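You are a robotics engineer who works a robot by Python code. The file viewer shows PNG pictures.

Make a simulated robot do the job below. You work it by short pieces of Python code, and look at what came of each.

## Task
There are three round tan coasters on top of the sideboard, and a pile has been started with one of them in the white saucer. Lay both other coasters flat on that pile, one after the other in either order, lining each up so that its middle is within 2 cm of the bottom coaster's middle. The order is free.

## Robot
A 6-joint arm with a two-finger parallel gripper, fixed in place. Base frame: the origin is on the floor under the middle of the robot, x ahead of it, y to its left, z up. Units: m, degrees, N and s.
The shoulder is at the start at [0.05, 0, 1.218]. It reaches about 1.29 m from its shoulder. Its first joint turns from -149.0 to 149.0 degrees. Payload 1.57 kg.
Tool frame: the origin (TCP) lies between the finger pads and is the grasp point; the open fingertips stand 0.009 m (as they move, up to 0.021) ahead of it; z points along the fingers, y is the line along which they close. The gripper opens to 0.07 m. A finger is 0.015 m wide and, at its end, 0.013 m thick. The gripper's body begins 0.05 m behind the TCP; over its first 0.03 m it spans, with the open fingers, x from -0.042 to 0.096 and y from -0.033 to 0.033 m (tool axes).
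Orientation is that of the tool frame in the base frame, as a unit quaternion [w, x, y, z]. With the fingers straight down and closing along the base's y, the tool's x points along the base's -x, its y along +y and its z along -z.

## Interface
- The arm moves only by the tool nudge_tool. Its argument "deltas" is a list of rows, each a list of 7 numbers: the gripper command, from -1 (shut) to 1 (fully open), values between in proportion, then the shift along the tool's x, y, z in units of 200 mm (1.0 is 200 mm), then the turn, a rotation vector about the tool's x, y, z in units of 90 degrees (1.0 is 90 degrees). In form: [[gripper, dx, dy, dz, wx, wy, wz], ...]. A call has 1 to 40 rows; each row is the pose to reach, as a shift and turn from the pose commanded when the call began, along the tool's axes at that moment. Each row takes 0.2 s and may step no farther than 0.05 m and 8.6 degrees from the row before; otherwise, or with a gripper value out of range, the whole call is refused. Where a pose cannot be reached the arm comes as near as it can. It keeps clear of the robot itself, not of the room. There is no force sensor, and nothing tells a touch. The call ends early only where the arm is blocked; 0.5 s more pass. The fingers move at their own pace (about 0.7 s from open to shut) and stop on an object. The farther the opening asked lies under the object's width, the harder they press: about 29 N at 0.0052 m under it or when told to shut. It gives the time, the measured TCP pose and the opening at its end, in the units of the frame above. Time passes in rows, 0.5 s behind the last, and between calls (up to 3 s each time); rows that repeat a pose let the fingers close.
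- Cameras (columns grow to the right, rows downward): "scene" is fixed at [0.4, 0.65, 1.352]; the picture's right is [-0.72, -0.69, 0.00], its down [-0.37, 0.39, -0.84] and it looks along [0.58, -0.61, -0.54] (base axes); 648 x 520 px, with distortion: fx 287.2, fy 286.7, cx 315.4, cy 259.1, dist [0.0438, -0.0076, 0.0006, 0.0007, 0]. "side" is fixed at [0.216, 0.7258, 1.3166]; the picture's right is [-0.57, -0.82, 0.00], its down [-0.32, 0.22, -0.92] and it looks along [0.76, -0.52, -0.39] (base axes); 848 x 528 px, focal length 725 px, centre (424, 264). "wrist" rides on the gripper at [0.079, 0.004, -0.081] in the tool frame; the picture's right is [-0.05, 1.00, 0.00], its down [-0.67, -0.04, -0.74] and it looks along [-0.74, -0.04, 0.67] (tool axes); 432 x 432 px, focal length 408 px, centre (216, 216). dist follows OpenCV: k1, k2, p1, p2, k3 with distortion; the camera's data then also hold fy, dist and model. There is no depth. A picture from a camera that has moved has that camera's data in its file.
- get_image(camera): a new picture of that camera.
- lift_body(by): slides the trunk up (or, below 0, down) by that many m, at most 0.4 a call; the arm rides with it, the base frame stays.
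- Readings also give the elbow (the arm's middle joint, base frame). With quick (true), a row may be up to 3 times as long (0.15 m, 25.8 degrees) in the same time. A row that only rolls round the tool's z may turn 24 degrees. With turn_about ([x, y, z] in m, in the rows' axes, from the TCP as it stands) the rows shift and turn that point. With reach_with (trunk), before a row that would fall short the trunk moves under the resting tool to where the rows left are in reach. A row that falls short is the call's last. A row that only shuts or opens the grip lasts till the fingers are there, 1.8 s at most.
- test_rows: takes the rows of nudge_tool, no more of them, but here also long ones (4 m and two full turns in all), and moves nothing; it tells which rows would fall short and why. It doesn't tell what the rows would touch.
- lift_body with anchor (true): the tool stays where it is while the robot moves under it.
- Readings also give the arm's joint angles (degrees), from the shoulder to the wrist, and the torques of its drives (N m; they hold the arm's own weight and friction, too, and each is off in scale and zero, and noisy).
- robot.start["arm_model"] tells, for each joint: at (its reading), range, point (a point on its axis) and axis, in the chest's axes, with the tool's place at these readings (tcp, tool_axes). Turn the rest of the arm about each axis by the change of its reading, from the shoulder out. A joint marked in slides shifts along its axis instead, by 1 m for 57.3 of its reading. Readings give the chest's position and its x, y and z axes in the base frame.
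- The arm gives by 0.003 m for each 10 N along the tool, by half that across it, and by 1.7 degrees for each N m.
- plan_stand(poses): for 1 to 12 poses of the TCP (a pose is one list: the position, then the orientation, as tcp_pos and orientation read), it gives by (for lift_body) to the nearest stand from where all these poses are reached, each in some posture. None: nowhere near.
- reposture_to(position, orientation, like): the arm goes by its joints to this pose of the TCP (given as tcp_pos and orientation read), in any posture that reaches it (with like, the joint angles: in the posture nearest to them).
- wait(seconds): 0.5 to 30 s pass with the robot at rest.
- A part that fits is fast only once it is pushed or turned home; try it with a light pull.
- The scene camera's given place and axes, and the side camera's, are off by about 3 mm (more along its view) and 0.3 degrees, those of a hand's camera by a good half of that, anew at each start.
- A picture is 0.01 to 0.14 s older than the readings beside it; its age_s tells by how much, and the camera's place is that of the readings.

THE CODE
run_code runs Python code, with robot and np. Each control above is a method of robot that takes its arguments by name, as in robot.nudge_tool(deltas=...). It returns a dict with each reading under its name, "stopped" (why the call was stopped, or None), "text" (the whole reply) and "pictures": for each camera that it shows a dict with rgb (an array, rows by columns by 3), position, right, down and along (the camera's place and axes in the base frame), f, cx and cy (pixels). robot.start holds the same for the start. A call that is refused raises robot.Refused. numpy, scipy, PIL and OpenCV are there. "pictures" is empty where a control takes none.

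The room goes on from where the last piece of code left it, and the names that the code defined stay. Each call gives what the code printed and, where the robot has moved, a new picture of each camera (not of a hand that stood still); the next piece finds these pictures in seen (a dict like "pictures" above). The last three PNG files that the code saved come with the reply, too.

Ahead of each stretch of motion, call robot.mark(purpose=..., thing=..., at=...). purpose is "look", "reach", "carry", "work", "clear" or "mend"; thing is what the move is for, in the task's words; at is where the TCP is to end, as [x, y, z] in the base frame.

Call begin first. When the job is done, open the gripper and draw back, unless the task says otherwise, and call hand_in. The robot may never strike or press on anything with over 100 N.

Request:
begin()

```text
The code runs in /workdir/runs/start0.
t: 0.0
tcp_pos: [0.6728, -0.0533, 1.0322]
orientation: [0.001, 0.0, 1.0, 0.0]
gripper_width: 0.0695
joint angles: [4.8, 0.0, 4.2, 4.2, 0.0, -89.9, -4.8]
joint torques: [-0.03, -0.07, -0.03, 0.08, -0.01, -0.01, 0.01]
elbow: [0.5725, -0.0435, 1.2179]
trunk travel left (down, up): [-0.713, 0.257]
chest position: [-0.0008, 0.0007, 1.2174]
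chest axes: [[1.0, 0.0, 0.0001], [0.0, 1.0, 0.0], [-0.0001, 0.0, 1.0]]
at 0 s; pictures: scene, wrist, side
```

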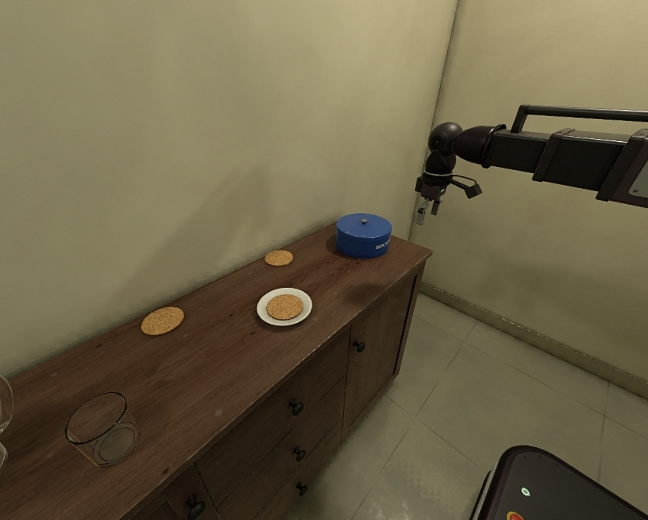

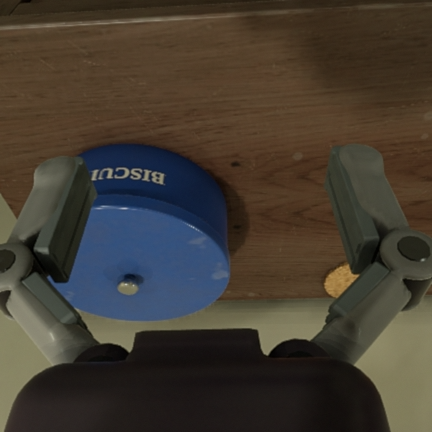

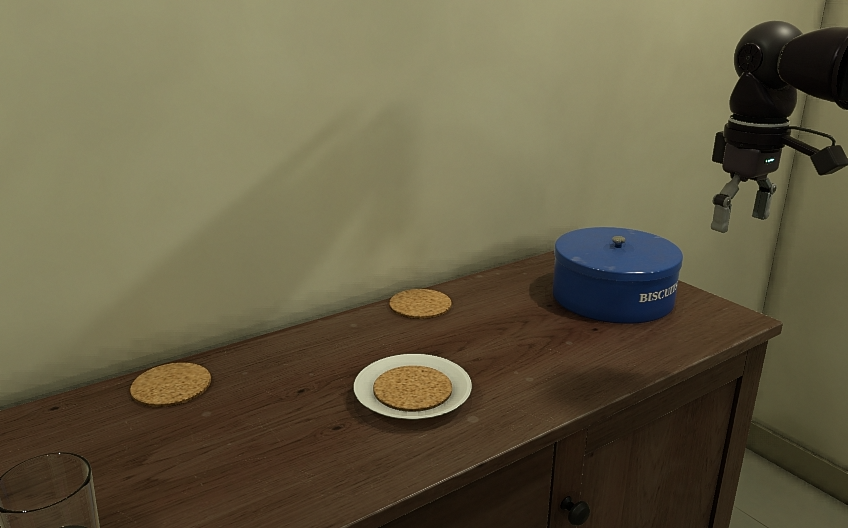

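```python
import cv2, json
from PIL import Image
S=robot.start
for k,v in S.items():
    if k!='pictures': print(k, v)
for k,p in S['pictures'].items():
    print(k,{a:(b if a!='rgb' else b.shape) for a,b in p.items()})
def up(im,box,s,name):
    x0,y0,x1,y1=box
    c=cv2.resize(im[y0:y1,x0:x1],None,fx=s,fy=s,interpolation=cv2.INTER_CUBIC)
    Image.fromarray(c).save(name)
up(S['pictures']['side']['rgb'],(320,260,520,440),6,'a.png')
up(S['pictures']['side']['rgb'],(100,330,260,430),7,'b.png')
up(S['pictures']['scene']['rgb'],(0,180,450,520),3,'c.png')
```

```text
stopped None
text t: 0.0
tcp_pos: [0.6728, -0.0533, 1.0322]
orientation: [0.001, 0.0, 1.0, 0.0]
gripper_width: 0.0695
joint angles: [4.8, 0.0, 4.2, 4.2, 0.0, -89.9, -4.8]
joint torques: [-0.03, -0.07, -0.03, 0.08, -0.01, -0.01, 0.01]
elbow: [0.5725, -0.0435, 1.2179]
trunk travel left (down, up): [-0.713, 0.257]
chest position: [-0.0008, 0.0007, 1.2174]
chest axes: [[1.0, 0.0, 0.0001], [0.0, 1.0, 0.0], [-0.0001, 0.0, 1.0]]
t 0.0
tcp_pos [0.6728, -0.0533, 1.0322]
orientation [0.001, 0.0, 1.0, 0.0]
gripper_width 0.0695
joint angles [4.8, 0.0, 4.2, 4.2, 0.0, -89.9, -4.8]
joint torques [-0.03, -0.07, -0.03, 0.08, -0.01, -0.01, 0.01]
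elbow [0.5725, -0.0435, 1.2179]
trunk travel left (down, up) [-0.713, 0.257]
chest position [-0.0008, 0.0007, 1.2174]
chest axes [[1.0, 0.0, 0.0001], [0.0, 1.0, 0.0], [-0.0001, 0.0, 1.0]]
arm_model {'at': [4.79, 0.01, 4.15, 4.15, -0.02, -89.94, -4.78], 'range': [[-147.0, 147.0], [0.0, 0.0], [0.0, 18.0], [0.0, 18.0], [-164.0, 164.0], [-115.0, 115.0], [-172.0, 172.0]], 'point': [[0.0501, 0.0, -0.1098], [0.0501, 0.0, 0.0002], [0.481, -0.0361, 0.0001], [0.5731, -0.0439, 0.0001], [0.5731, -0.0439, 0.0001], [0.6728, -0.0522, 0.0001], [0.6729, -0.0522, -0.0649]], 'axis': [[-0.0001, 0.0, -1.0], [0.0, 0.0, 0.0], [0.9965, -0.0835, -0.0001], [0.9965, -0.0835, -0.0001], [0.9965, -0.0835, -0.0001], [-0.0835, -0.9965, 0.0003], [0.0009, -0.0004, -1.0]], 'slides': [False, False, True, True, False, False, False], 'tcp': [0.673, -0.0523, -0.186], 'tool_axes': [[-1.0, 0.0002, -0.0009], [0.0002, 1.0, -0.0004], [0.0009, -0.0004, -1.0]]}
scene {'position': array([0.4  , 0.65 , 1.352]), 'right': array([-0.7245, -0.6893,  0.    ]), 'down': array([-0.3743,  0.3934, -0.8398]), 'along': array([ 0.5789, -0.6084, -0.543 ]), 'f': 287.2, 'cx': 315.4, 'cy': 259.1, 'fy': 286.7, 'dist': array([ 0.0438, -0.0076,  0.0006,  0.0007,  0.    ]), 'model': 'radial', 'age_s': 0.016, 'rgb': (520, 648, 3)}
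wrist {'position': array([ 0.5932, -0.0494,  1.1137]), 'right': array([ 0.0523,  0.9987, -0.0017]), 'down': array([ 0.6658, -0.0337,  0.7453]), 'along': array([ 0.7442, -0.0401, -0.6667]), 'f': 407.7, 'cx': 216.0, 'cy': 216.0, 'age_s': 0.013, 'rgb': (432, 432, 3)}
side {'position': array([0.216 , 0.7258, 1.3166]), 'right': array([-0.5686, -0.8226,  0.    ]), 'down': array([-0.3191,  0.2205, -0.9217]), 'along': array([ 0.7582, -0.5241, -0.3879]), 'f': 725.3, 'cx': 424.0, 'cy': 264.0, 'age_s': 0.03, 'rgb': (528, 848, 3)}
at 0 s; pictures: a.png, b.png, c.png
```

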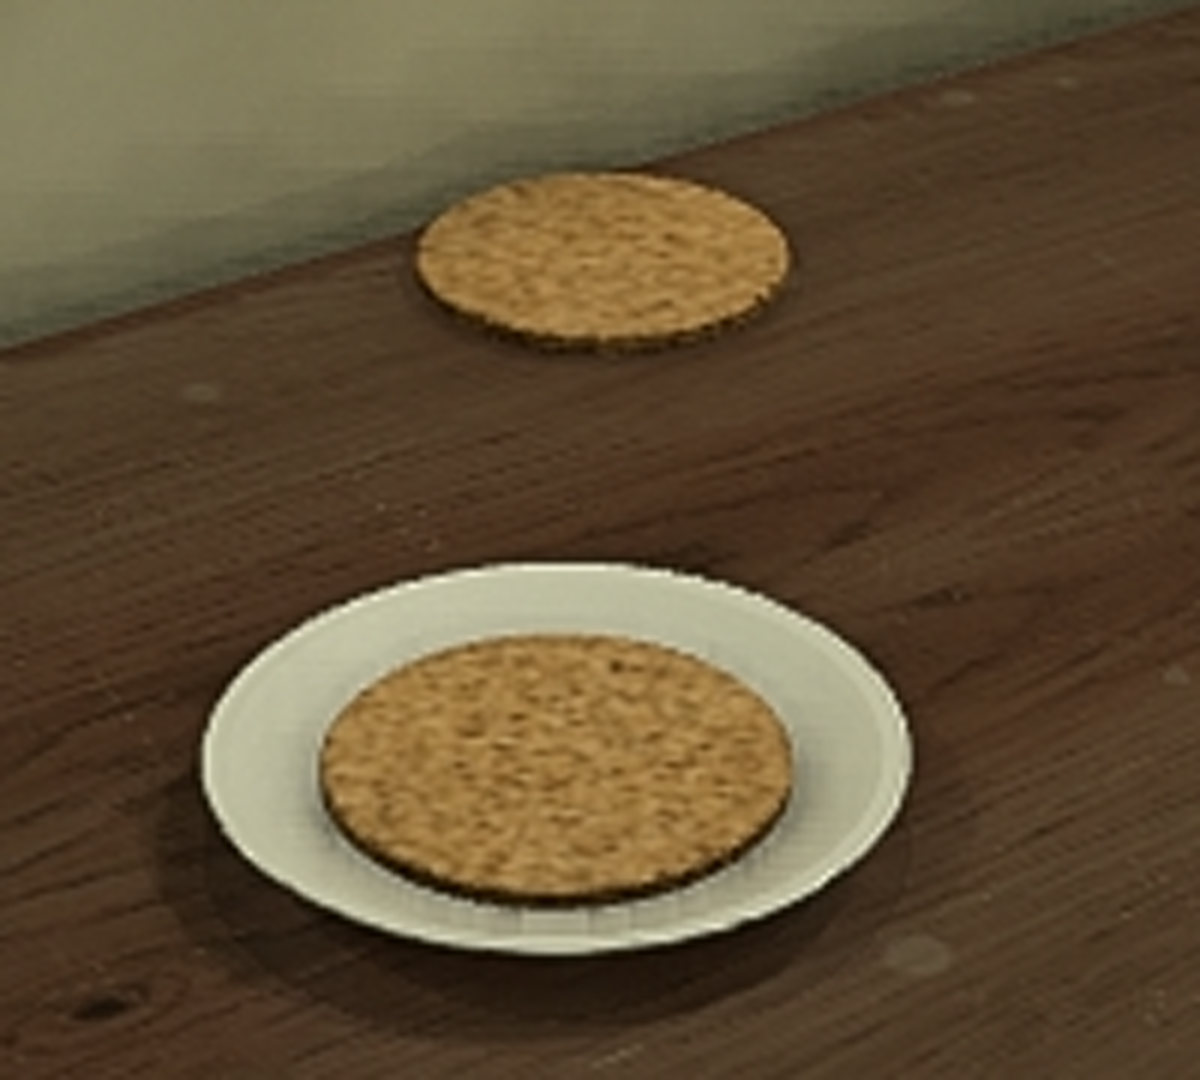

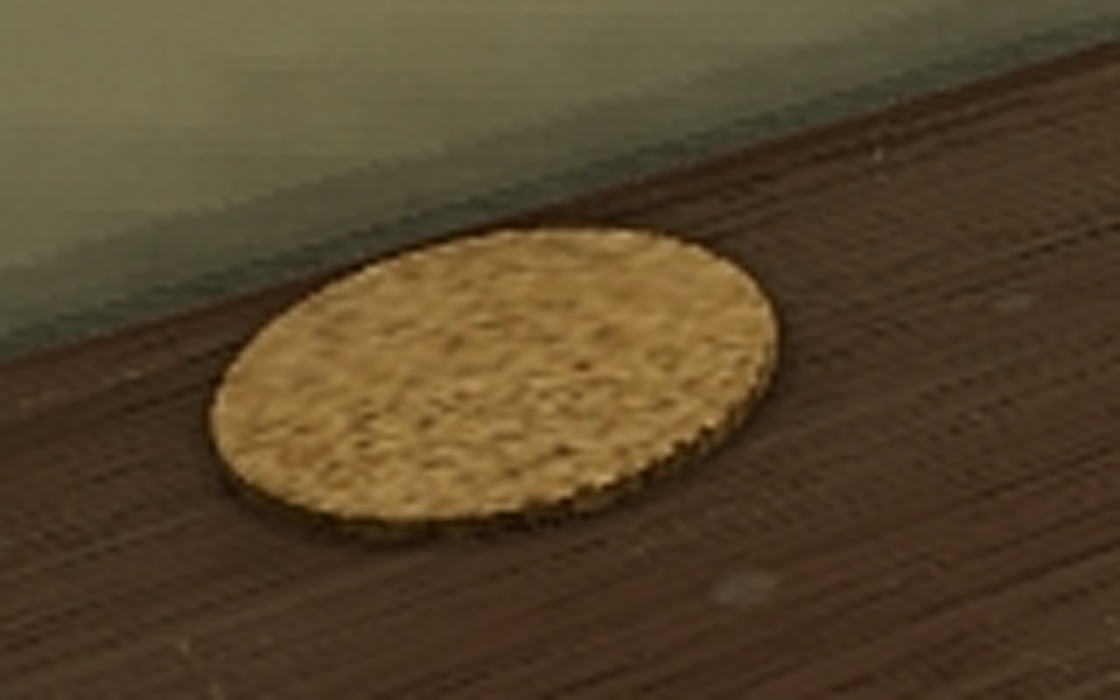

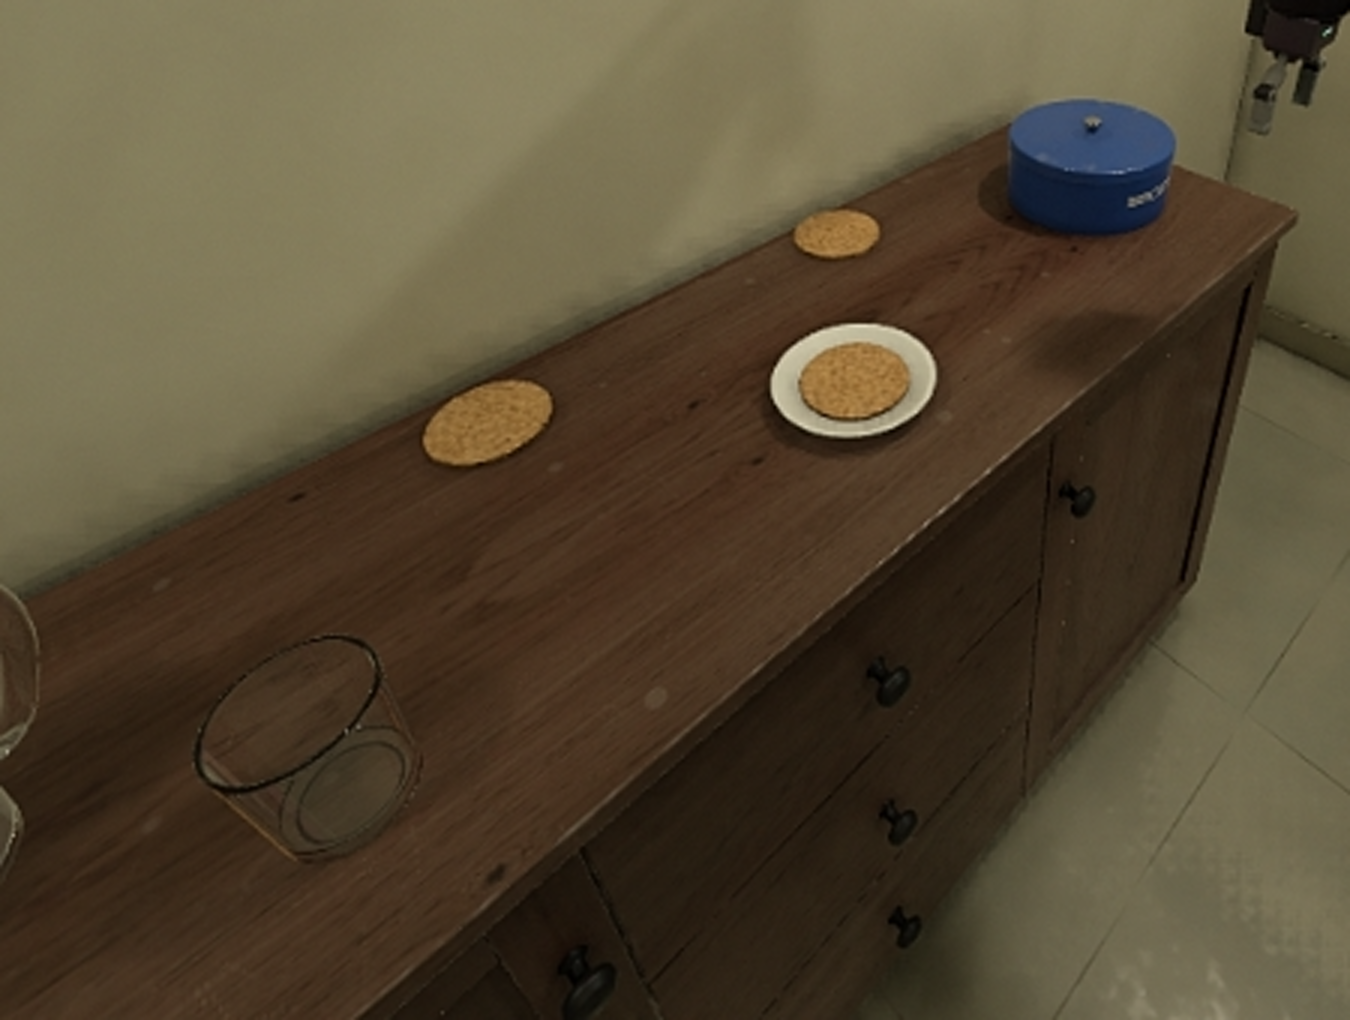

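```python
from scipy.spatial.transform import Rotation as R
from scipy.optimize import least_squares
def grab(cam,n=6):
    ims=[];p=None
    for i in range(n):
        r=robot.get_image(camera=cam); p=r['pictures'][cam]; ims.append(p['rgb'].astype(np.float32))
    p=dict(p); p['rgb']=np.clip(np.mean(ims,0)+0.5,0,255).astype(np.uint8); return p
def Rc(p): 
    M=np.array([p['right'],p['down'],p['along']],float)
    U,_,Vt=np.linalg.svd(M); return U@Vt
def K(p): return np.array([[p['f'],0,p['cx']],[0,p.get('fy',p['f']),p['cy']],[0,0,1]],float)
def ray(p,uv):
    uv=np.array(uv,float).reshape(-1,1,2)
    n=cv2.undistortPoints(uv,K(p),np.array(p.get('dist',np.zeros(5)),float)).reshape(-1,2)
    d=np.c_[n,np.ones(len(n))]@Rc(p)
    return d/np.linalg.norm(d,axis=1)[:,None]
def onz(p,uv,z):
    d=ray(p,uv); o=np.array(p['position']); return o+d*((z-o[2])/d[:,2])[:,None]
def proj(p,X):
    X=np.array(X,float).reshape(-1,3); c=(X-np.array(p['position']))@Rc(p).T
    uv,_=cv2.projectPoints(c,np.zeros(3),np.zeros(3),K(p),np.array(p.get('dist',np.zeros(5)),float)); return uv.reshape(-1,2)
def tri(obs):
    A=np.zeros((3,3));b=np.zeros(3)
    for p,uv in obs:
        d=ray(p,uv)[0];M=np.eye(3)-np.outer(d,d);A+=M;b+=M@np.array(p['position'])
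    X=np.linalg.solve(A,b)
    return X,[np.round(proj(p,X)[0]-np.array(uv),1) for p,uv in obs]
P0={c:grab(c) for c in ['scene','side','wrist']}
sc,sd,wr=P0['scene'],P0['side'],P0['wrist']
np.set_printoptions(precision=4,suppress=True,linewidth=150)
print('A',tri([(sc,(278.5,257.7)),(sd,(420.3,302.5))]))
print('B',tri([(sc,(162,320.3)),(sd,(170.5,383))]))
print('C',tri([(sc,(284.3,306.5)),(sd,(412.5,387.3))]))
print('knob',tri([(sc,(364,220.5)),(sd,(618,239)),(wr,(128,288))]))
print('corner',tri([(sc,(432.5,250.5)),(sd,(782,323))]))
up(wr['rgb'],(0,0,432,432),3,'a.png')
up(sd['rgb'],(500,200,848,450),4,'b.png')
up(sc['rgb'],(300,180,460,330),7,'c.png')
```

```text
A (array([1.0684, 0.1381, 0.817 ]), [array([-1.3,  0.7]), array([ 2.9, -1.3])])
B (array([1.0758, 0.5306, 0.8026]), [array([-2. ,  0.4]), array([ 3.8, -0. ])])
C (array([0.8636, 0.2904, 0.822 ]), [array([-1.6,  0.8]), array([ 3.5, -1.3])])
knob (array([ 0.9285, -0.1517,  0.9043]), [array([-1.5,  0.6]), array([ 4. , -0.5]), array([0.7, 1.2])])
corner (array([ 0.7069, -0.2718,  0.8156]), [array([-1.,  1.]), array([ 2.5, -2.3])])
at 0 s; pictures: a.png, b.png, c.png
```

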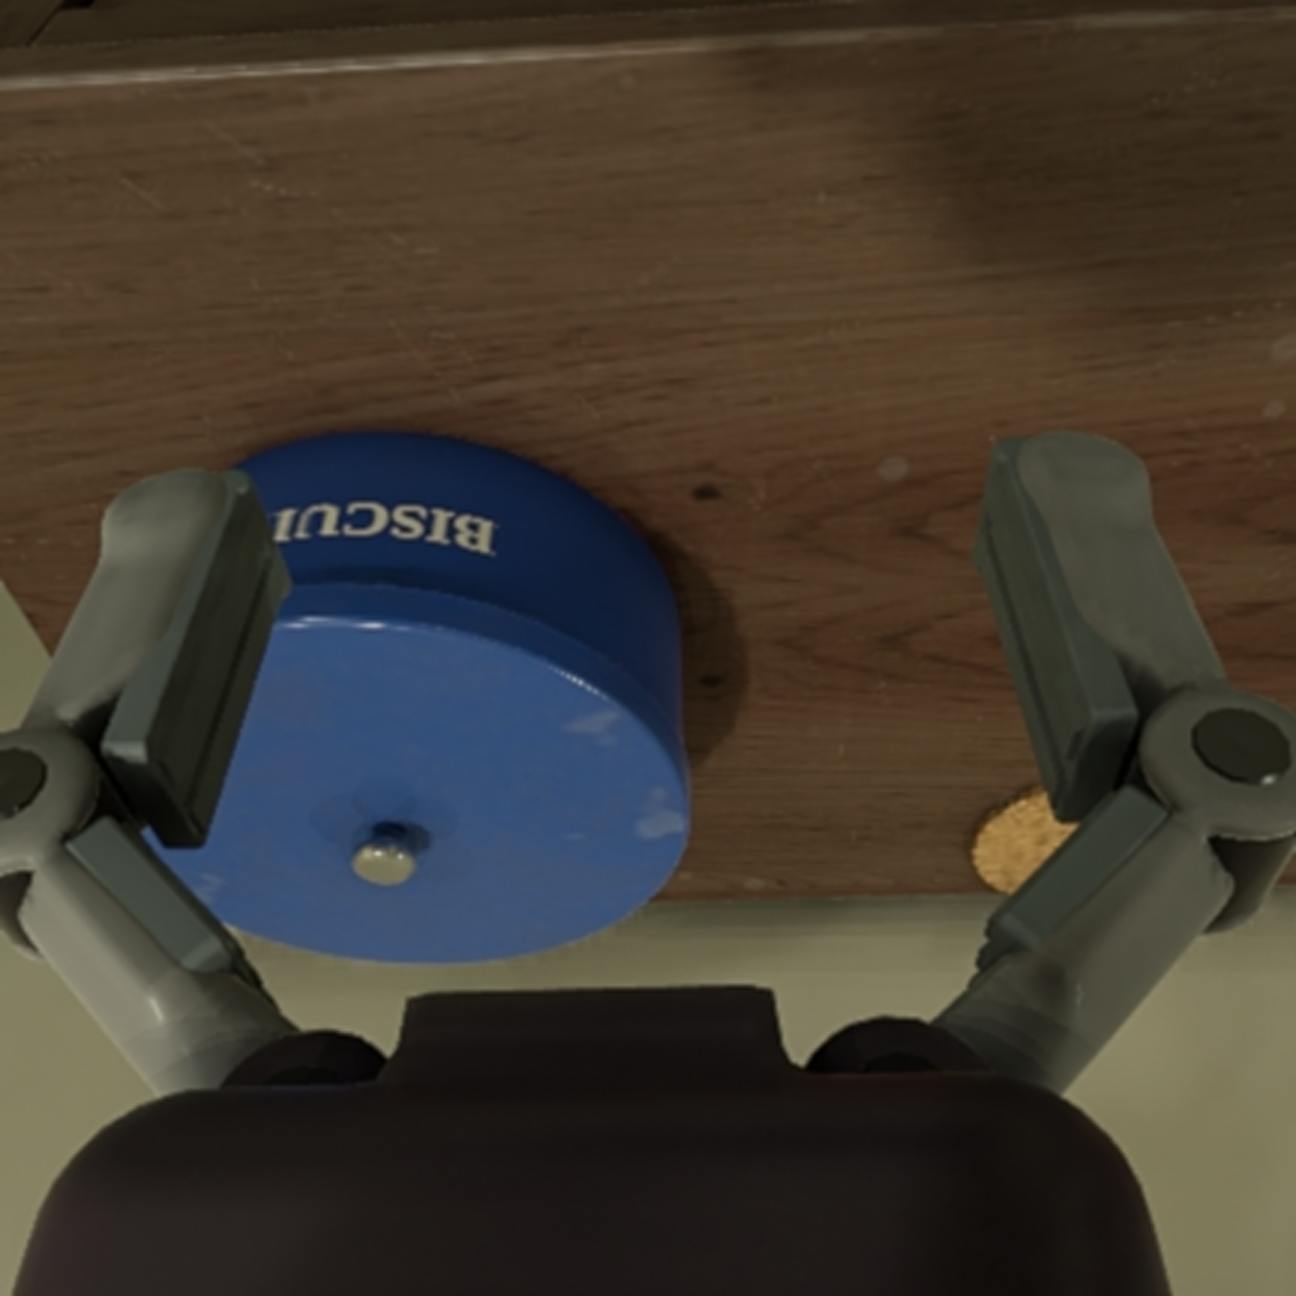

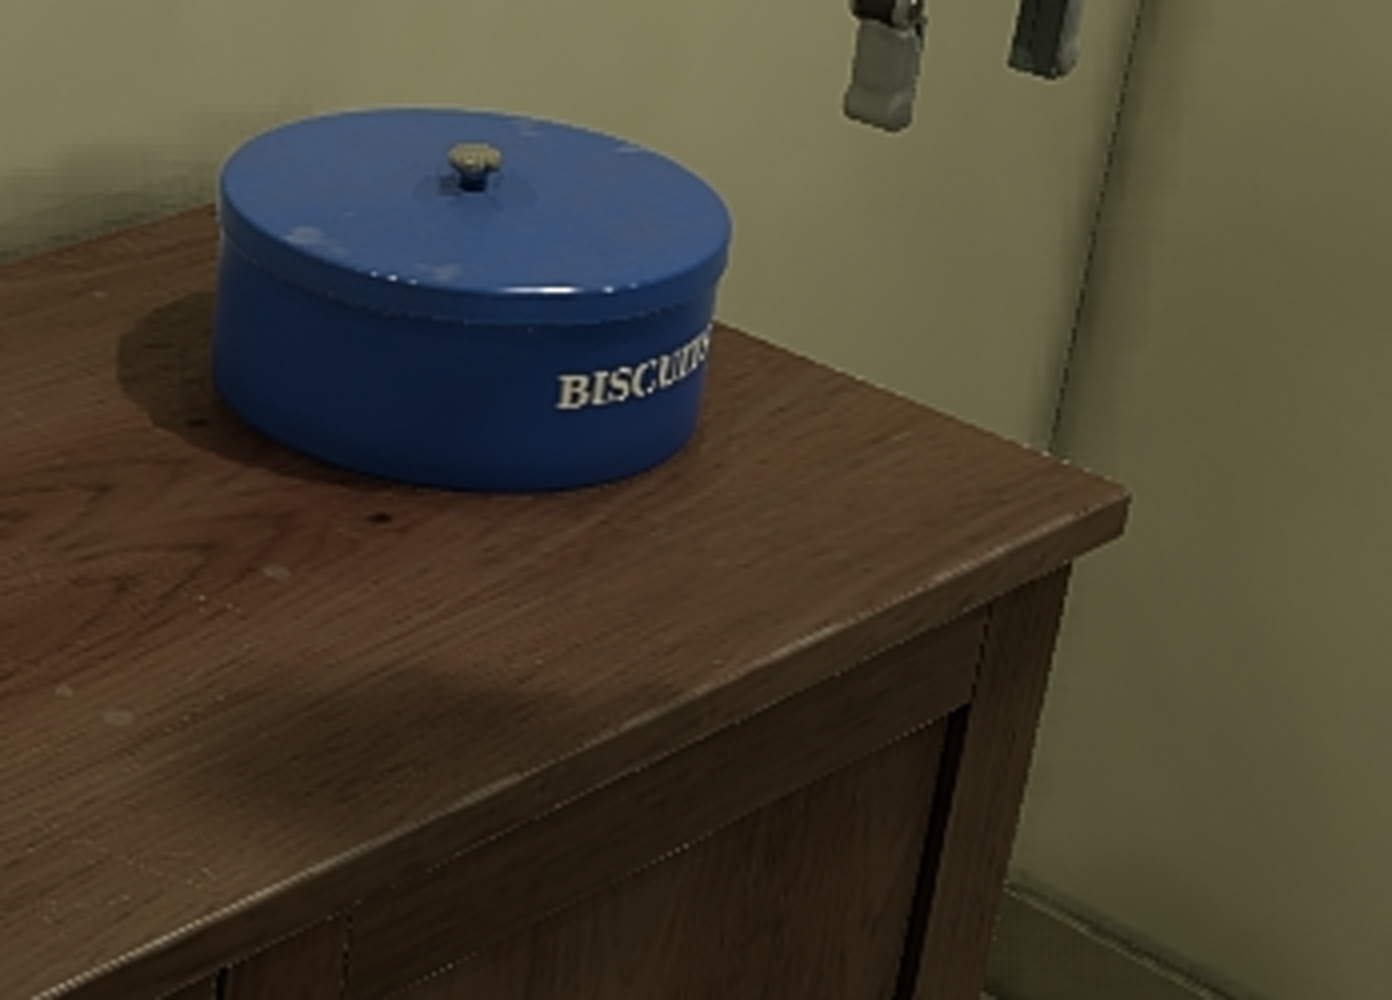

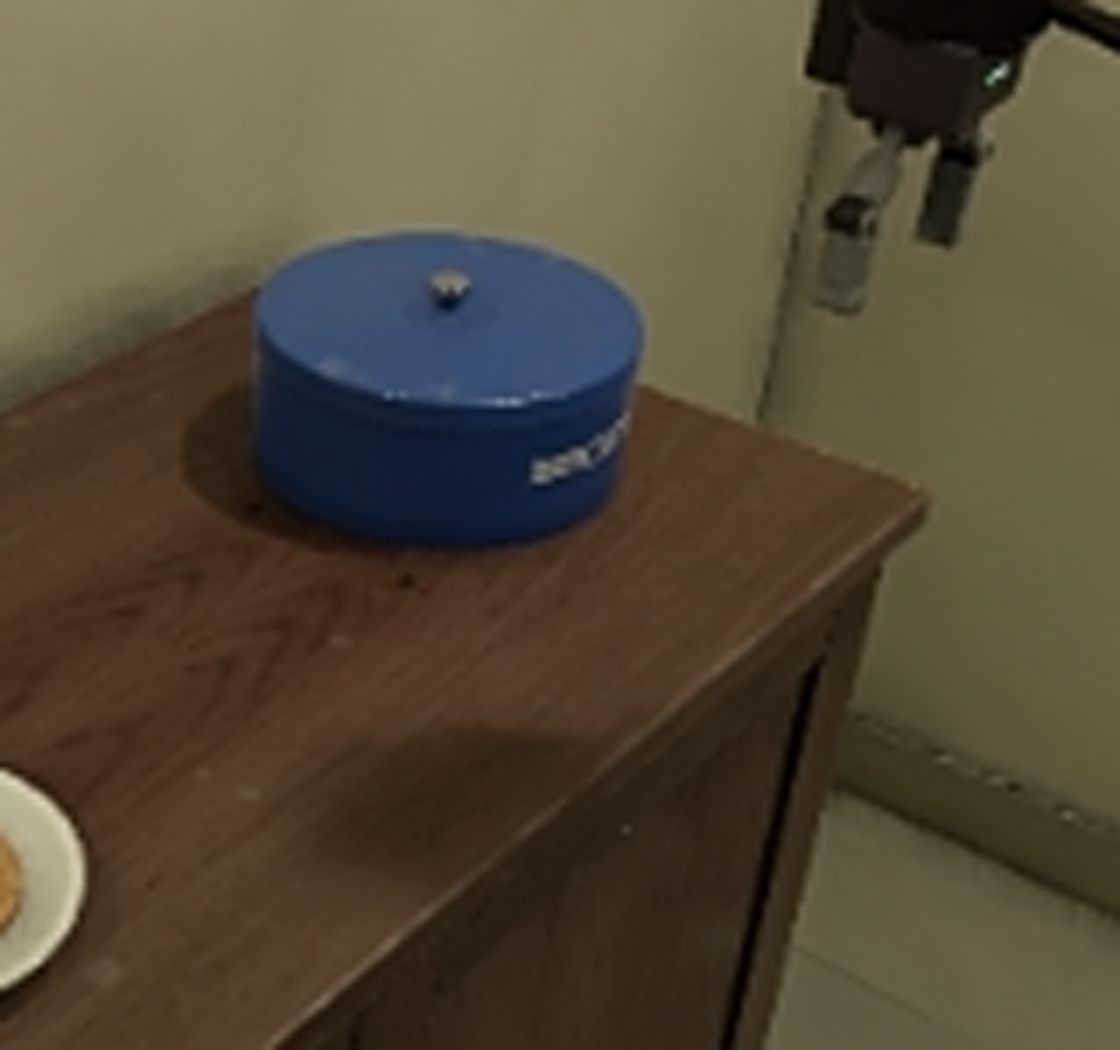

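```python
def adj(p,x):
    q=dict(p); M=Rc(p)@R.from_rotvec(x[:3]).as_matrix().T
    q['right'],q['down'],q['along']=M; q['position']=np.array(p['position'])+x[3:6]; return q
W=lambda u,v:(u/3,v/3); D=lambda u,v:(500+u/4,200+v/4); C=lambda u,v:(300+u/7,180+v/7)
Da=lambda u,v:(320+u/6,260+v/6); Db=lambda u,v:(100+u/7,330+v/7); Cc=lambda u,v:(u/3,180+v/3)
LM=[ # (obs, on table)
({'wrist':W(707,492),'side':D(379,518),'scene':C(407,580)},1),
({'wrist':W(711,680),'side':D(199,422),'scene':C(254,508)},1),
({'wrist':W(892,468),'side':D(275,572),'scene':C(339,640)},1),
({'wrist':W(1274,409),'side':D(64,691),'scene':C(203,773)},1),
({'side':D(119,717),'scene':C(248,793)},1),
({'wrist':W(752,883),'side':D(98,294)},1),
({'side':Da(917,955),'scene':C(103,972)},1),
({'side':Da(98,1007),'scene':Cc(757,461)},1),
({'side':Da(201,392),'scene':Cc(750,282)},1),
({'side':Db(745,588),'scene':Cc(556,467)},1),
({'side':(54.5,409),'scene':Cc(297,496)},1),
({'side':(334,431),'scene':Cc(757,461)},1),
({'wrist':W(384,862),'side':D(475,155),'scene':C(450,283)},0),
({'side':D(1131,493),'scene':C(931,495)},0),
]
LM.pop(11)
def bundle(LM,cams):
    names=list(cams)
    X0=np.array([tri([(cams[c],uv) for c,uv in o.items()])[0] for o,_ in LM])
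    def res(x):
        cs={c:adj(cams[c],x[6*i:6*i+6]) for i,c in enumerate(names)}
        n=6*len(names); z=x[n]; X=x[n+1:].reshape(-1,3); r=[]
        for i,c in enumerate(names):
            k=0.6 if c.startswith('wrist') else 1
            r+=list(x[6*i:6*i+3]/np.radians(0.3*k)); r+=list(x[6*i+3:6*i+6]/(0.003*k))
        for (o,t),Xi in zip(LM,X):
            for c,uv in o.items(): r+=list((proj(cs[c],Xi)[0]-np.array(uv))/0.4)
            if t: r.append((Xi[2]-z)/0.0002)
        return np.array(r)
    s=least_squares(res,np.r_[np.zeros(6*len(names)),0.81,X0.ravel()],loss='soft_l1',f_scale=2)
    n=6*len(names); cov=np.linalg.inv(s.jac.T@s.jac)
    return {c:adj(cams[c],s.x[6*i:6*i+6]) for i,c in enumerate(names)},s.x[n],np.sqrt(cov[n,n]),s
cs,zt,sz,s=bundle(LM,P0)
print(zt,sz,s.cost); print(s.x[:18].reshape(3,6)); print(s.x[19:].reshape(-1,3))
def ortho(p,z,xr=(0.62,1.2),yr=(-0.32,0.9),res=0.001):
    xs=np.arange(xr[1],xr[0],-res); ys=np.arange(yr[1],yr[0],-res)
    Y,X=np.meshgrid(ys,xs); uv=proj(p,np.c_[X.ravel(),Y.ravel(),np.full(X.size,z)])-0.5
    return cv2.remap(p['rgb'],uv[:,0].reshape(X.shape).astype(np.float32),uv[:,1].reshape(X.shape).astype(np.float32),cv2.INTER_CUBIC)
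def gam(im,g=0.6): return (255*(im/255.)**g).astype(np.uint8)
Image.fromarray(gam(np.vstack([ortho(cs[c],zt) for c in ['scene','side']]))).save('a.png')
Image.fromarray(gam(ortho(cs['wrist'],zt))).save('b.png')
for rows in ([[1,0,0,0.2,0,0,0]],[[1,0,0,1.0,0,0,0]],[[1,-1.9,0.9,0.9,0,0,0]]):
    print(robot.test_rows(deltas=rows)['text'])
```

```text
0.7933054617487484 0.00274160452953919 223.56518095060937
[[ 0.004   0.0041  0.0068  0.0012  0.0023 -0.0008]
 [ 0.0009  0.0087  0.0019 -0.0013 -0.003   0.0027]
 [-0.0024  0.0051 -0.0043  0.      0.0002 -0.0006]]
[[ 0.8685 -0.0458  0.7933]
 [ 0.9672 -0.0462  0.7933]
 [ 0.8612  0.0164  0.7932]
 [ 0.8428  0.1356  0.7933]
 [ 0.8193  0.1317  0.7933]
 [ 1.1207 -0.0308  0.7935]
 [ 0.7907  0.251   0.7933]
 [ 0.869   0.3976  0.7933]
 [ 1.0854  0.2519  0.7933]
 [ 0.9845  0.5168  0.7933]
 [ 1.1022  0.6697  0.7933]
 [ 0.9346 -0.1567  0.8954]
 [ 0.7223 -0.3089  0.7897]]
would fall short: row 1 (row 1: the arm can't take that pose from this posture; short by 0.04 m and 0.0 degrees; no clear posture reaches the last pose from here; with reach_with the robot looks for a place from which the rows are in reach)
would fall short: row 1 (row 1: the arm can't take that pose from this posture; short by 0.2 m and 0.0 degrees; the last pose is in reach with the trunk moved by -0.2 m; with reach_with the robot looks for a place from which the rows are in reach)
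would fall short: row 1 (row 1: the arm can't take that pose from this posture; short by 0.455 m and 0.0 degrees; no clear posture reaches the last pose from here; with reach_with the robot looks for a place from which the rows are in reach)
at 0 s; pictures: scene, wrist, side, a.png, b.png
```

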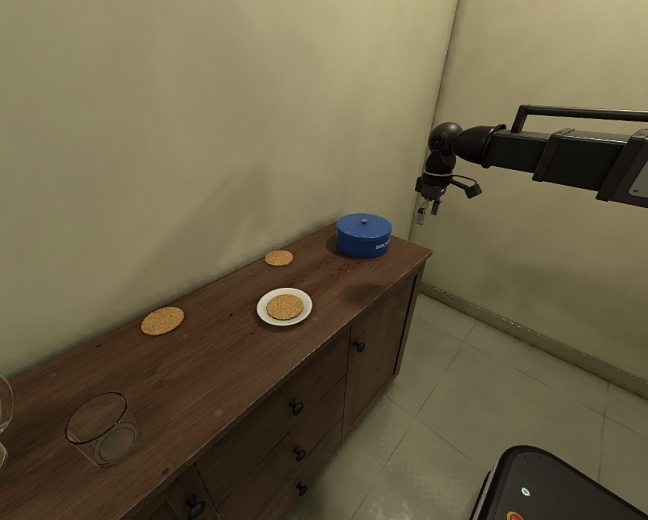

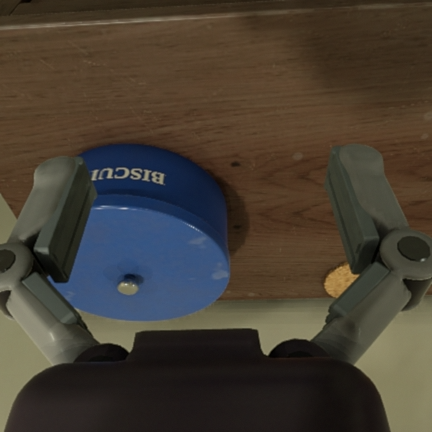

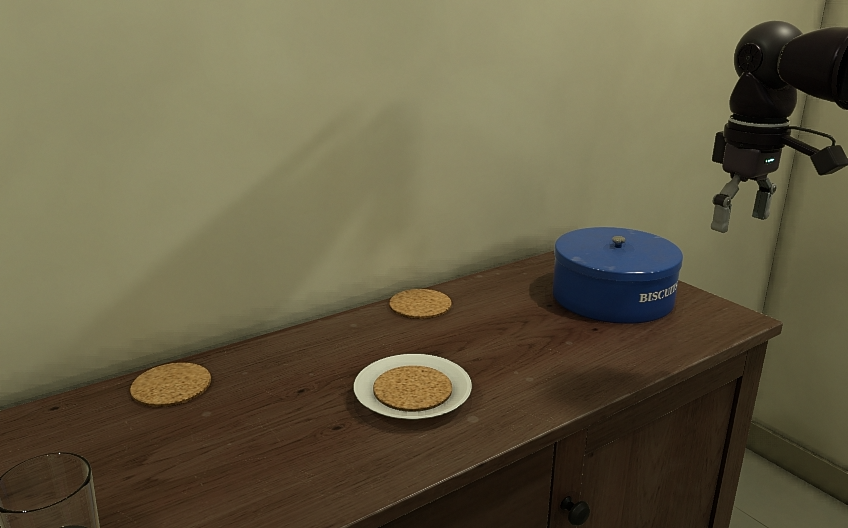

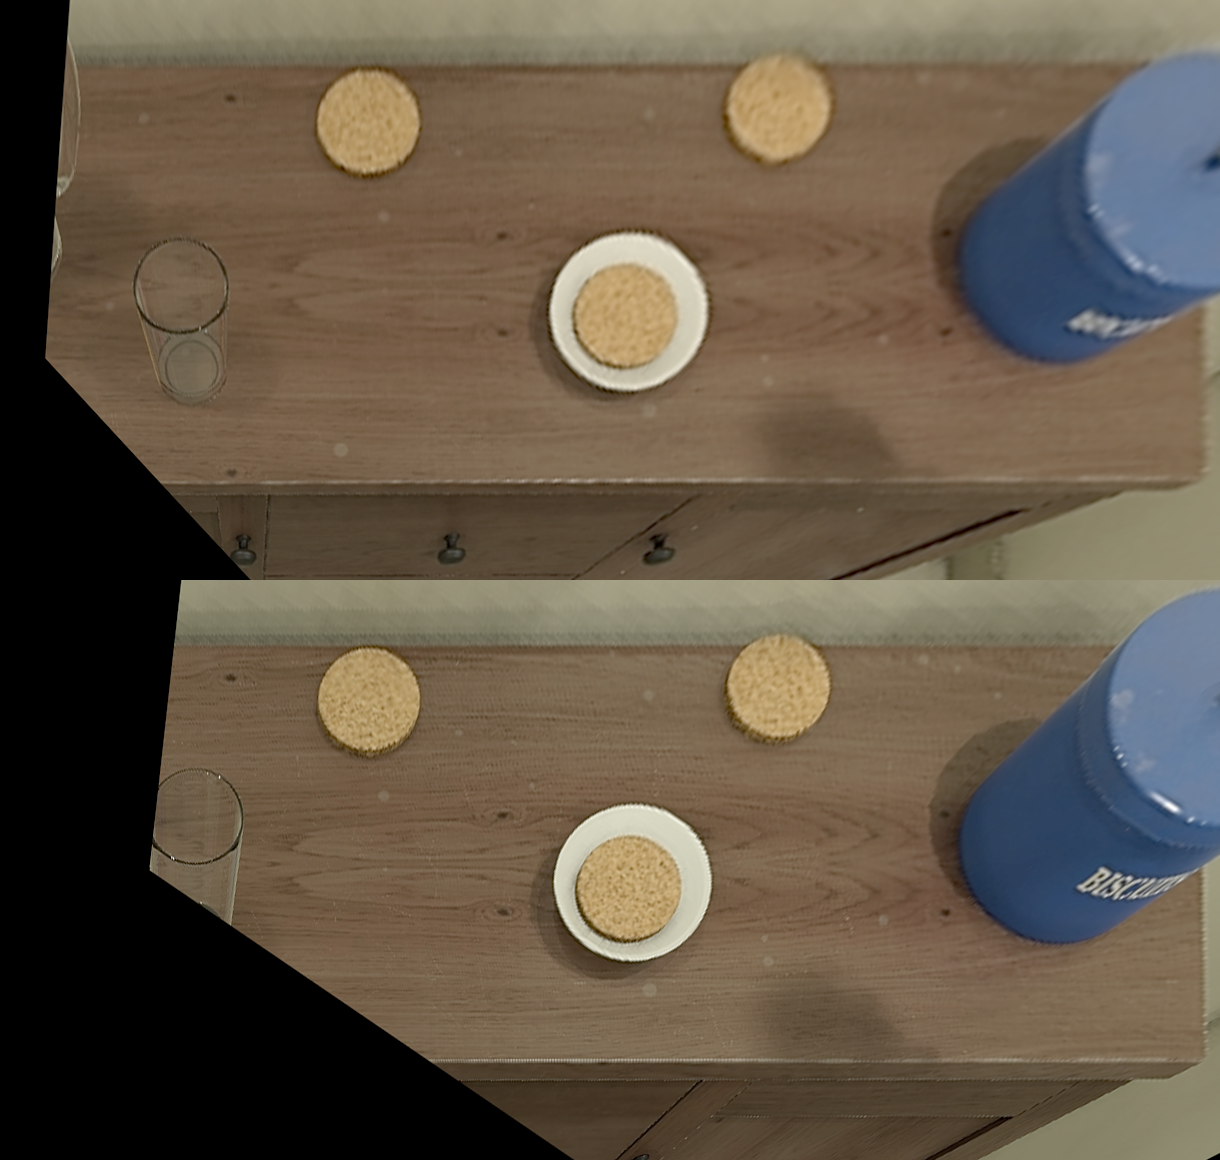

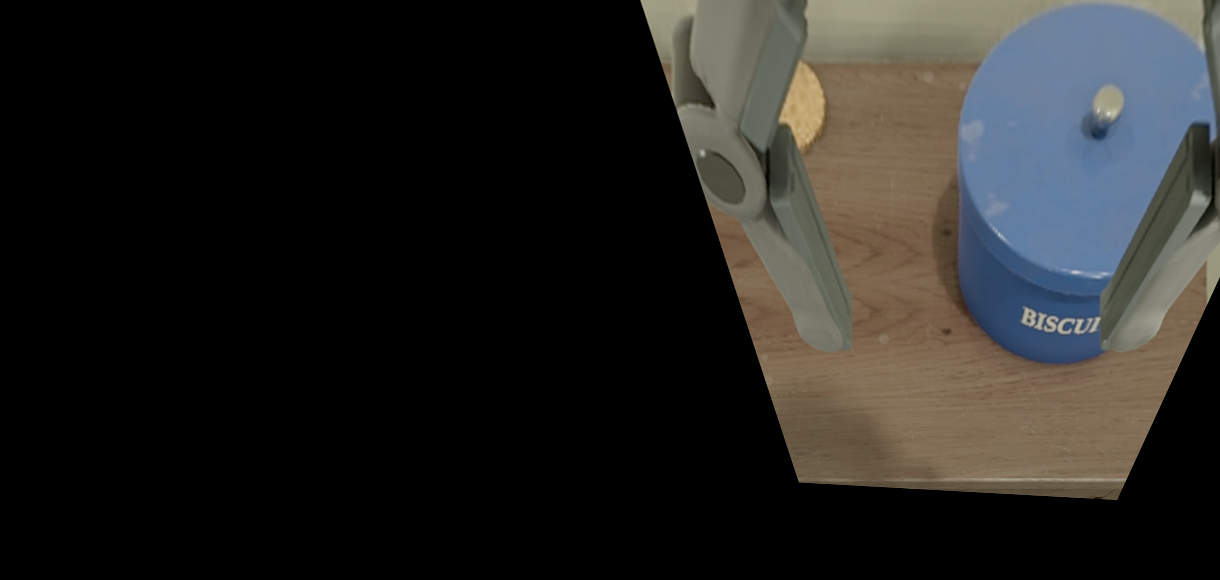

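```python
X=s.x[19:].reshape(-1,3)
for (o,t),Xi in zip(LM,X): print(Xi,{c:np.round(proj(cs[c],Xi)[0]-np.array(uv),1) for c,uv in o.items()})
for d in (0.002,0.005,0.01,0.02,-0.02):
    print(d,robot.test_rows(deltas=[[1,0,0,d/0.2,0,0,0]])['text'])
print(robot.test_rows(deltas=[[1,-1.0,0.9,0,0,0,0]]))
up(gam(sd['rgb']),(680,0,848,250),5,'a.png')
up(gam(sc['rgb']),(400,90,648,250),5,'b.png')
```

```text
[ 0.8685 -0.0458  0.7933] {'wrist': array([0.1, 0.2]), 'side': array([ 0.3, -0.1]), 'scene': array([-0. ,  0.2])}
[ 0.9672 -0.0462  0.7933] {'wrist': array([0.2, 0.1]), 'side': array([ 0.2, -0.2]), 'scene': array([0.2, 0. ])}
[0.8612 0.0164 0.7932] {'wrist': array([0.2, 0.1]), 'side': array([ 0.3, -0.3]), 'scene': array([0.1, 0. ])}
[0.8428 0.1356 0.7933] {'wrist': array([-0. , -0.3]), 'side': array([-0.1, -0.3]), 'scene': array([-0.2, -0.1])}
[0.8193 0.1317 0.7933] {'side': array([-0.,  0.]), 'scene': array([ 0.1, -0.1])}
[ 1.1207 -0.0308  0.7935] {'wrist': array([-1.2, -0.5]), 'side': array([-41.4,   1.7])}
[0.7907 0.251  0.7933] {'side': array([-0. ,  0.1]), 'scene': array([ 0. , -0.2])}
[0.869  0.3976 0.7933] {'side': array([0. , 0.1]), 'scene': array([-0.1, -0.2])}
[1.0854 0.2519 0.7933] {'side': array([0., 0.]), 'scene': array([-0. , -0.1])}
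[0.9845 0.5168 0.7933] {'side': array([0.1, 0.1]), 'scene': array([-0.2, -0.1])}
[1.1022 0.6697 0.7933] {'side': array([-0. , -0.3]), 'scene': array([0.1, 0.4])}
[ 0.9346 -0.1567  0.8954] {'wrist': array([0. , 0.1]), 'side': array([0.1, 0.1]), 'scene': array([-0. ,  0.1])}
[ 0.7223 -0.3089  0.7897] {'side': array([-0.,  0.]), 'scene': array([ 0., -0.])}
0.002 every row is in reach
0.005 would fall short: row 1 (row 1: the arm can't take that pose from this posture; short by 0.005 m and 0.0 degrees; no clear posture reaches the last pose from here; with reach_with the robot looks for a place from which the rows are in reach)
0.01 would fall short: row 1 (row 1: the arm can't take that pose from this posture; short by 0.01 m and 0.0 degrees; no clear posture reaches the last pose from here; with reach_with the robot looks for a place from which the rows are in reach)
0.02 would fall short: row 1 (row 1: the arm can't take that pose from this posture; short by 0.02 m and 0.0 degrees; no clear posture reaches the last pose from here; with reach_with the robot looks for a place from which the rows are in reach)
-0.02 would fall short: row 1 (row 1: the arm can't take that pose from this posture; short by 0.02 m and 0.0 degrees; no clear posture reaches the last pose from here; with reach_with the robot looks for a place from which the rows are in reach)
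{'stopped': None, 'text': 'every row is in reach', 'every row is in reach': '', 'pictures': {}}
at 0 s; pictures: scene, wrist, side, a.png, b.png
```

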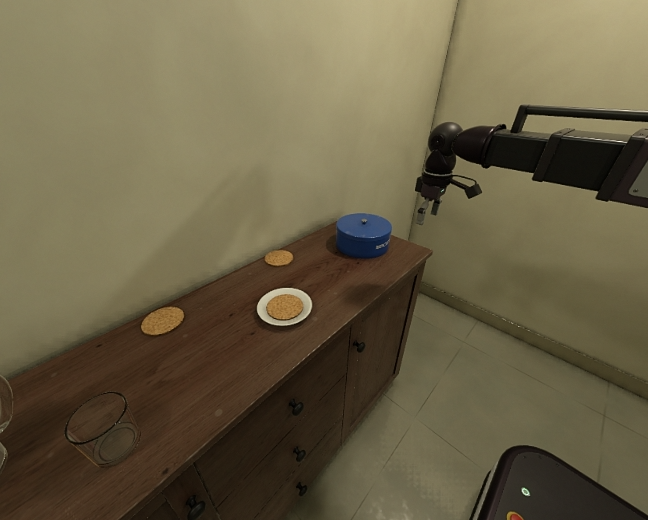

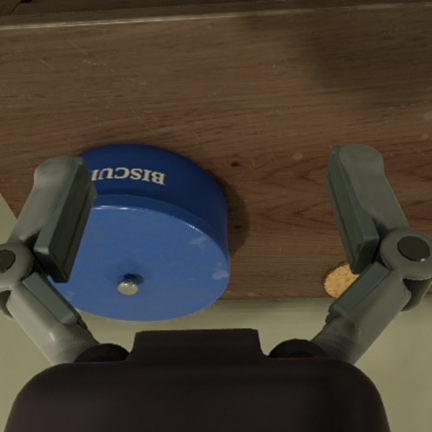

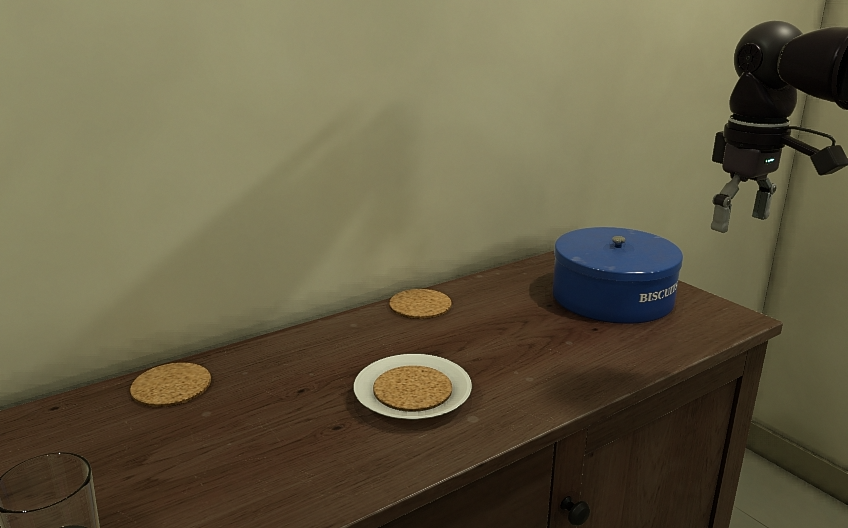

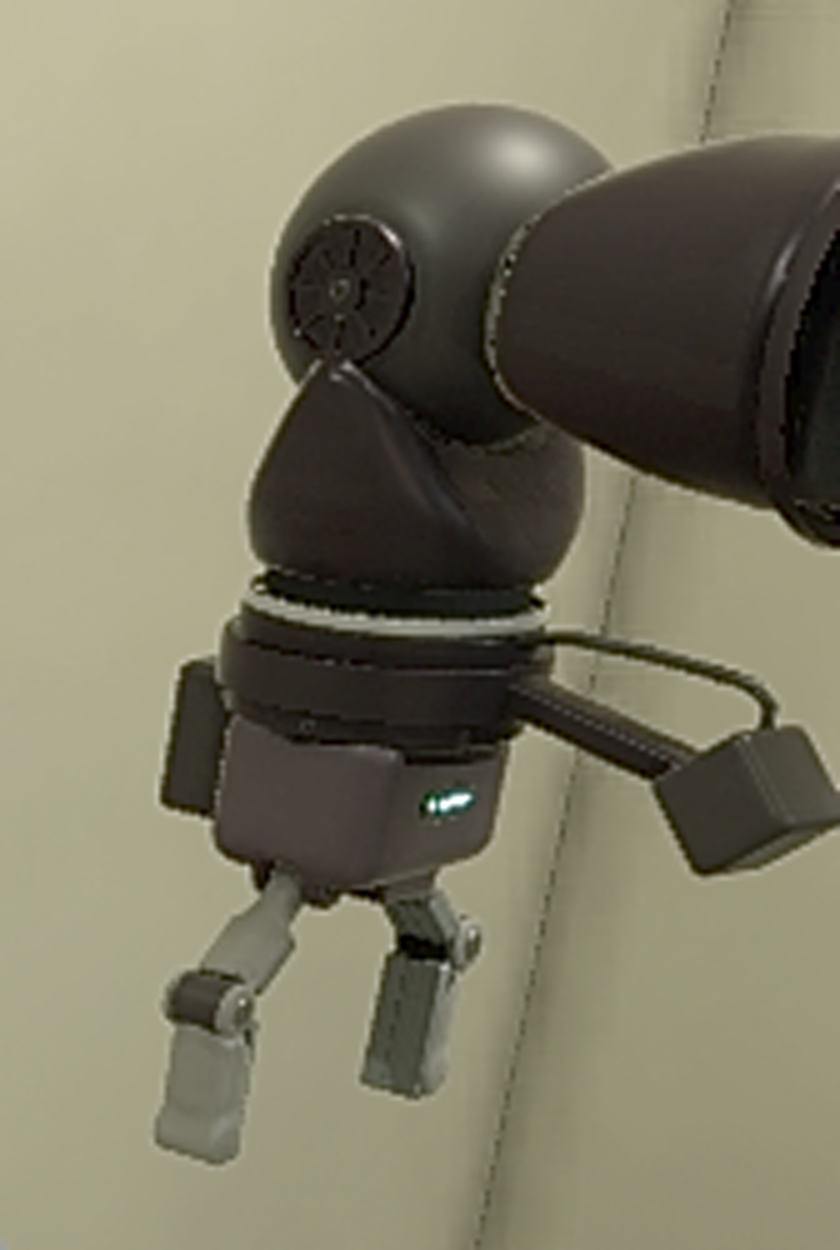

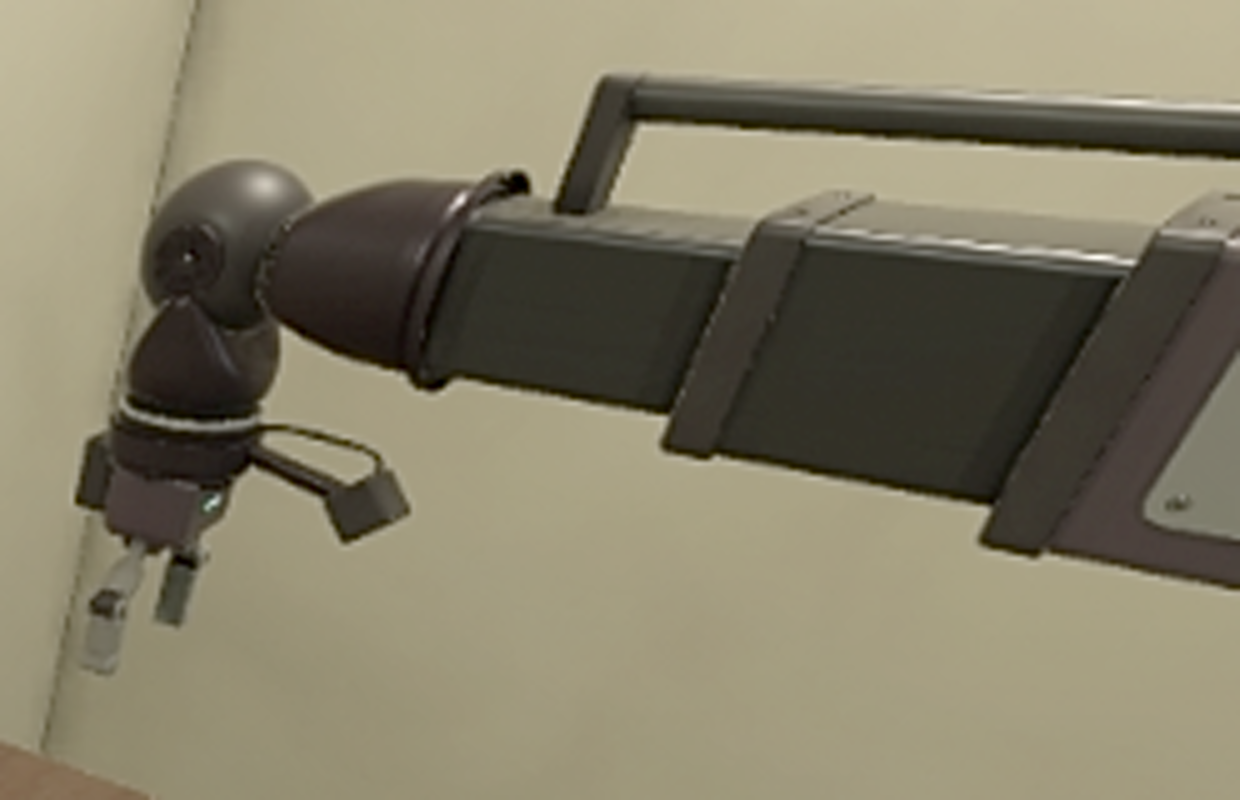

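```python
LM=[l for i,l in enumerate(LM) if i!=5]
cs,zt,sz,s=bundle(LM,P0); print(zt,sz,s.cost); print(s.x[:18].reshape(3,6))
hub=tri([(cs['side'],(680+340/5,290/5)),(cs['scene'],(400+190/5,90+257/5))]); print('hub',hub)
from scipy.ndimage import map_coordinates, gaussian_filter1d
def rim_pts(p,c,r,z,chan='tan',n=72,span=0.012,angs=None):
    im=p['rgb'].astype(float)
    f={'tan':im[...,0]*0.6+im[...,1]*0.6-0.4*im[...,2],'white':im[...,2]}[chan]
    out=[]
    for a in (np.linspace(0,2*np.pi,n,endpoint=False) if angs is None else angs):
        rr=np.linspace(r-span,r+span,97)
        Xs=np.c_[c[0]+rr*np.cos(a),c[1]+rr*np.sin(a),np.full(97,z)]
        uv=proj(p,Xs)
        if (uv<1).any() or (uv[:,0]>f.shape[1]-1).any() or (uv[:,1]>f.shape[0]-1).any(): continue
        v=map_coordinates(f,[uv[:,1]-0.5,uv[:,0]-0.5],order=1)
        g=gaussian_filter1d(v,3,order=1); i=np.argmin(g[4:-4])+4
        out.append(uv[i])
    return np.array(out)
def fit_circle(p,uv,z):
    Q=onz(p,uv,z)[:,:2]; c=Q.mean(0)
    s=least_squares(lambda x:(np.linalg.norm(Q-x[:2],axis=1)-x[2])/0.0005,[c[0],c[1],0.05],loss='cauchy')
    return s.x,np.median(np.abs(s.fun))*0.0005
def circ(p,c,r,z,chan='tan',**k):
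    for it in range(2):
        uv=rim_pts(p,c,r,z,chan,span=0.012 if it==0 else 0.005,**k); x,e=fit_circle(p,uv,z); c=x[:2]; r=x[2]
    return x,round(e,4)
for nm,c,r,ch,zs in [('A',(1.085,0.127),0.05,'tan',(0.004,0.006,0.008)),('B',(1.073,0.532),0.05,'tan',(0.004,0.006,0.008)),('C',(0.872,0.283),0.05,'tan',(0.008,0.012,0.016)),('S',(0.872,0.283),0.075,'white',(0.014,0.018,0.022,0.026))]:
    for dz in zs:
        print(nm,dz,[circ(cs[k],c,r,zt+dz,ch) for k in ('side','scene')])
```

```text
0.796388316874605 0.0025890571517535057 4.213537631491826
[[ 0.005  -0.0003  0.0038  0.0018  0.0023 -0.0005]
 [ 0.0006  0.0021 -0.0013 -0.0009 -0.0018  0.    ]
 [-0.0007  0.0006 -0.0005 -0.0003 -0.0001  0.0002]]
hub (array([ 0.6745, -0.0161,  1.2186]), [array([ 0.6, -1. ]), array([-0.3,  0.5])])
A 0.004 [(array([1.09  , 0.1242, 0.0503]), np.float64(0.0005)), (array([1.0887, 0.1247, 0.05  ]), np.float64(0.0009))]
A 0.006 [(array([1.0866, 0.1265, 0.0501]), np.float64(0.0005)), (array([1.086 , 0.1267, 0.0499]), np.float64(0.001))]
A 0.008 [(array([1.0832, 0.1288, 0.0499]), np.float64(0.0004)), (array([1.0836, 0.1286, 0.0497]), np.float64(0.0009))]
B 0.004 [(array([1.0779, 0.531 , 0.0505]), np.float64(0.0003)), (array([1.0766, 0.5314, 0.0504]), np.float64(0.0007))]
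B 0.006 [(array([1.0745, 0.5317, 0.0503]), np.float64(0.0003)), (array([1.0742, 0.5318, 0.0502]), np.float64(0.0007))]
B 0.008 [(array([1.0712, 0.5324, 0.0501]), np.float64(0.0003)), (array([1.0718, 0.5322, 0.05  ]), np.float64(0.0007))]
C 0.008 [(array([0.8822, 0.2788, 0.0495]), np.float64(0.0005)), (array([0.8772, 0.2812, 0.0478]), np.float64(0.0006))]
C 0.012 [(array([0.877 , 0.2823, 0.0491]), np.float64(0.0005)), (array([0.8738, 0.2839, 0.0474]), np.float64(0.0006))]
C 0.016 [(array([0.8718, 0.2858, 0.0487]), np.float64(0.0005)), (array([0.8702, 0.2866, 0.0471]), np.float64(0.0006))]
S 0.014 [(array([0.8805, 0.2797, 0.0762]), np.float64(0.0004)), (array([0.8772, 0.2814, 0.076 ]), np.float64(0.0004))]
S 0.018 [(array([0.8752, 0.2832, 0.0755]), np.float64(0.0003)), (array([0.8737, 0.2841, 0.0754]), np.float64(0.0003))]
S 0.022 [(array([0.87  , 0.2867, 0.075 ]), np.float64(0.0003)), (array([0.8701, 0.2869, 0.0749]), np.float64(0.0004))]
S 0.026 [(array([0.8647, 0.2902, 0.0744]), np.float64(0.0003)), (array([0.8666, 0.2896, 0.0743]), np.float64(0.0004))]
at 0 s; pictures: none, as the robot has not moved
```

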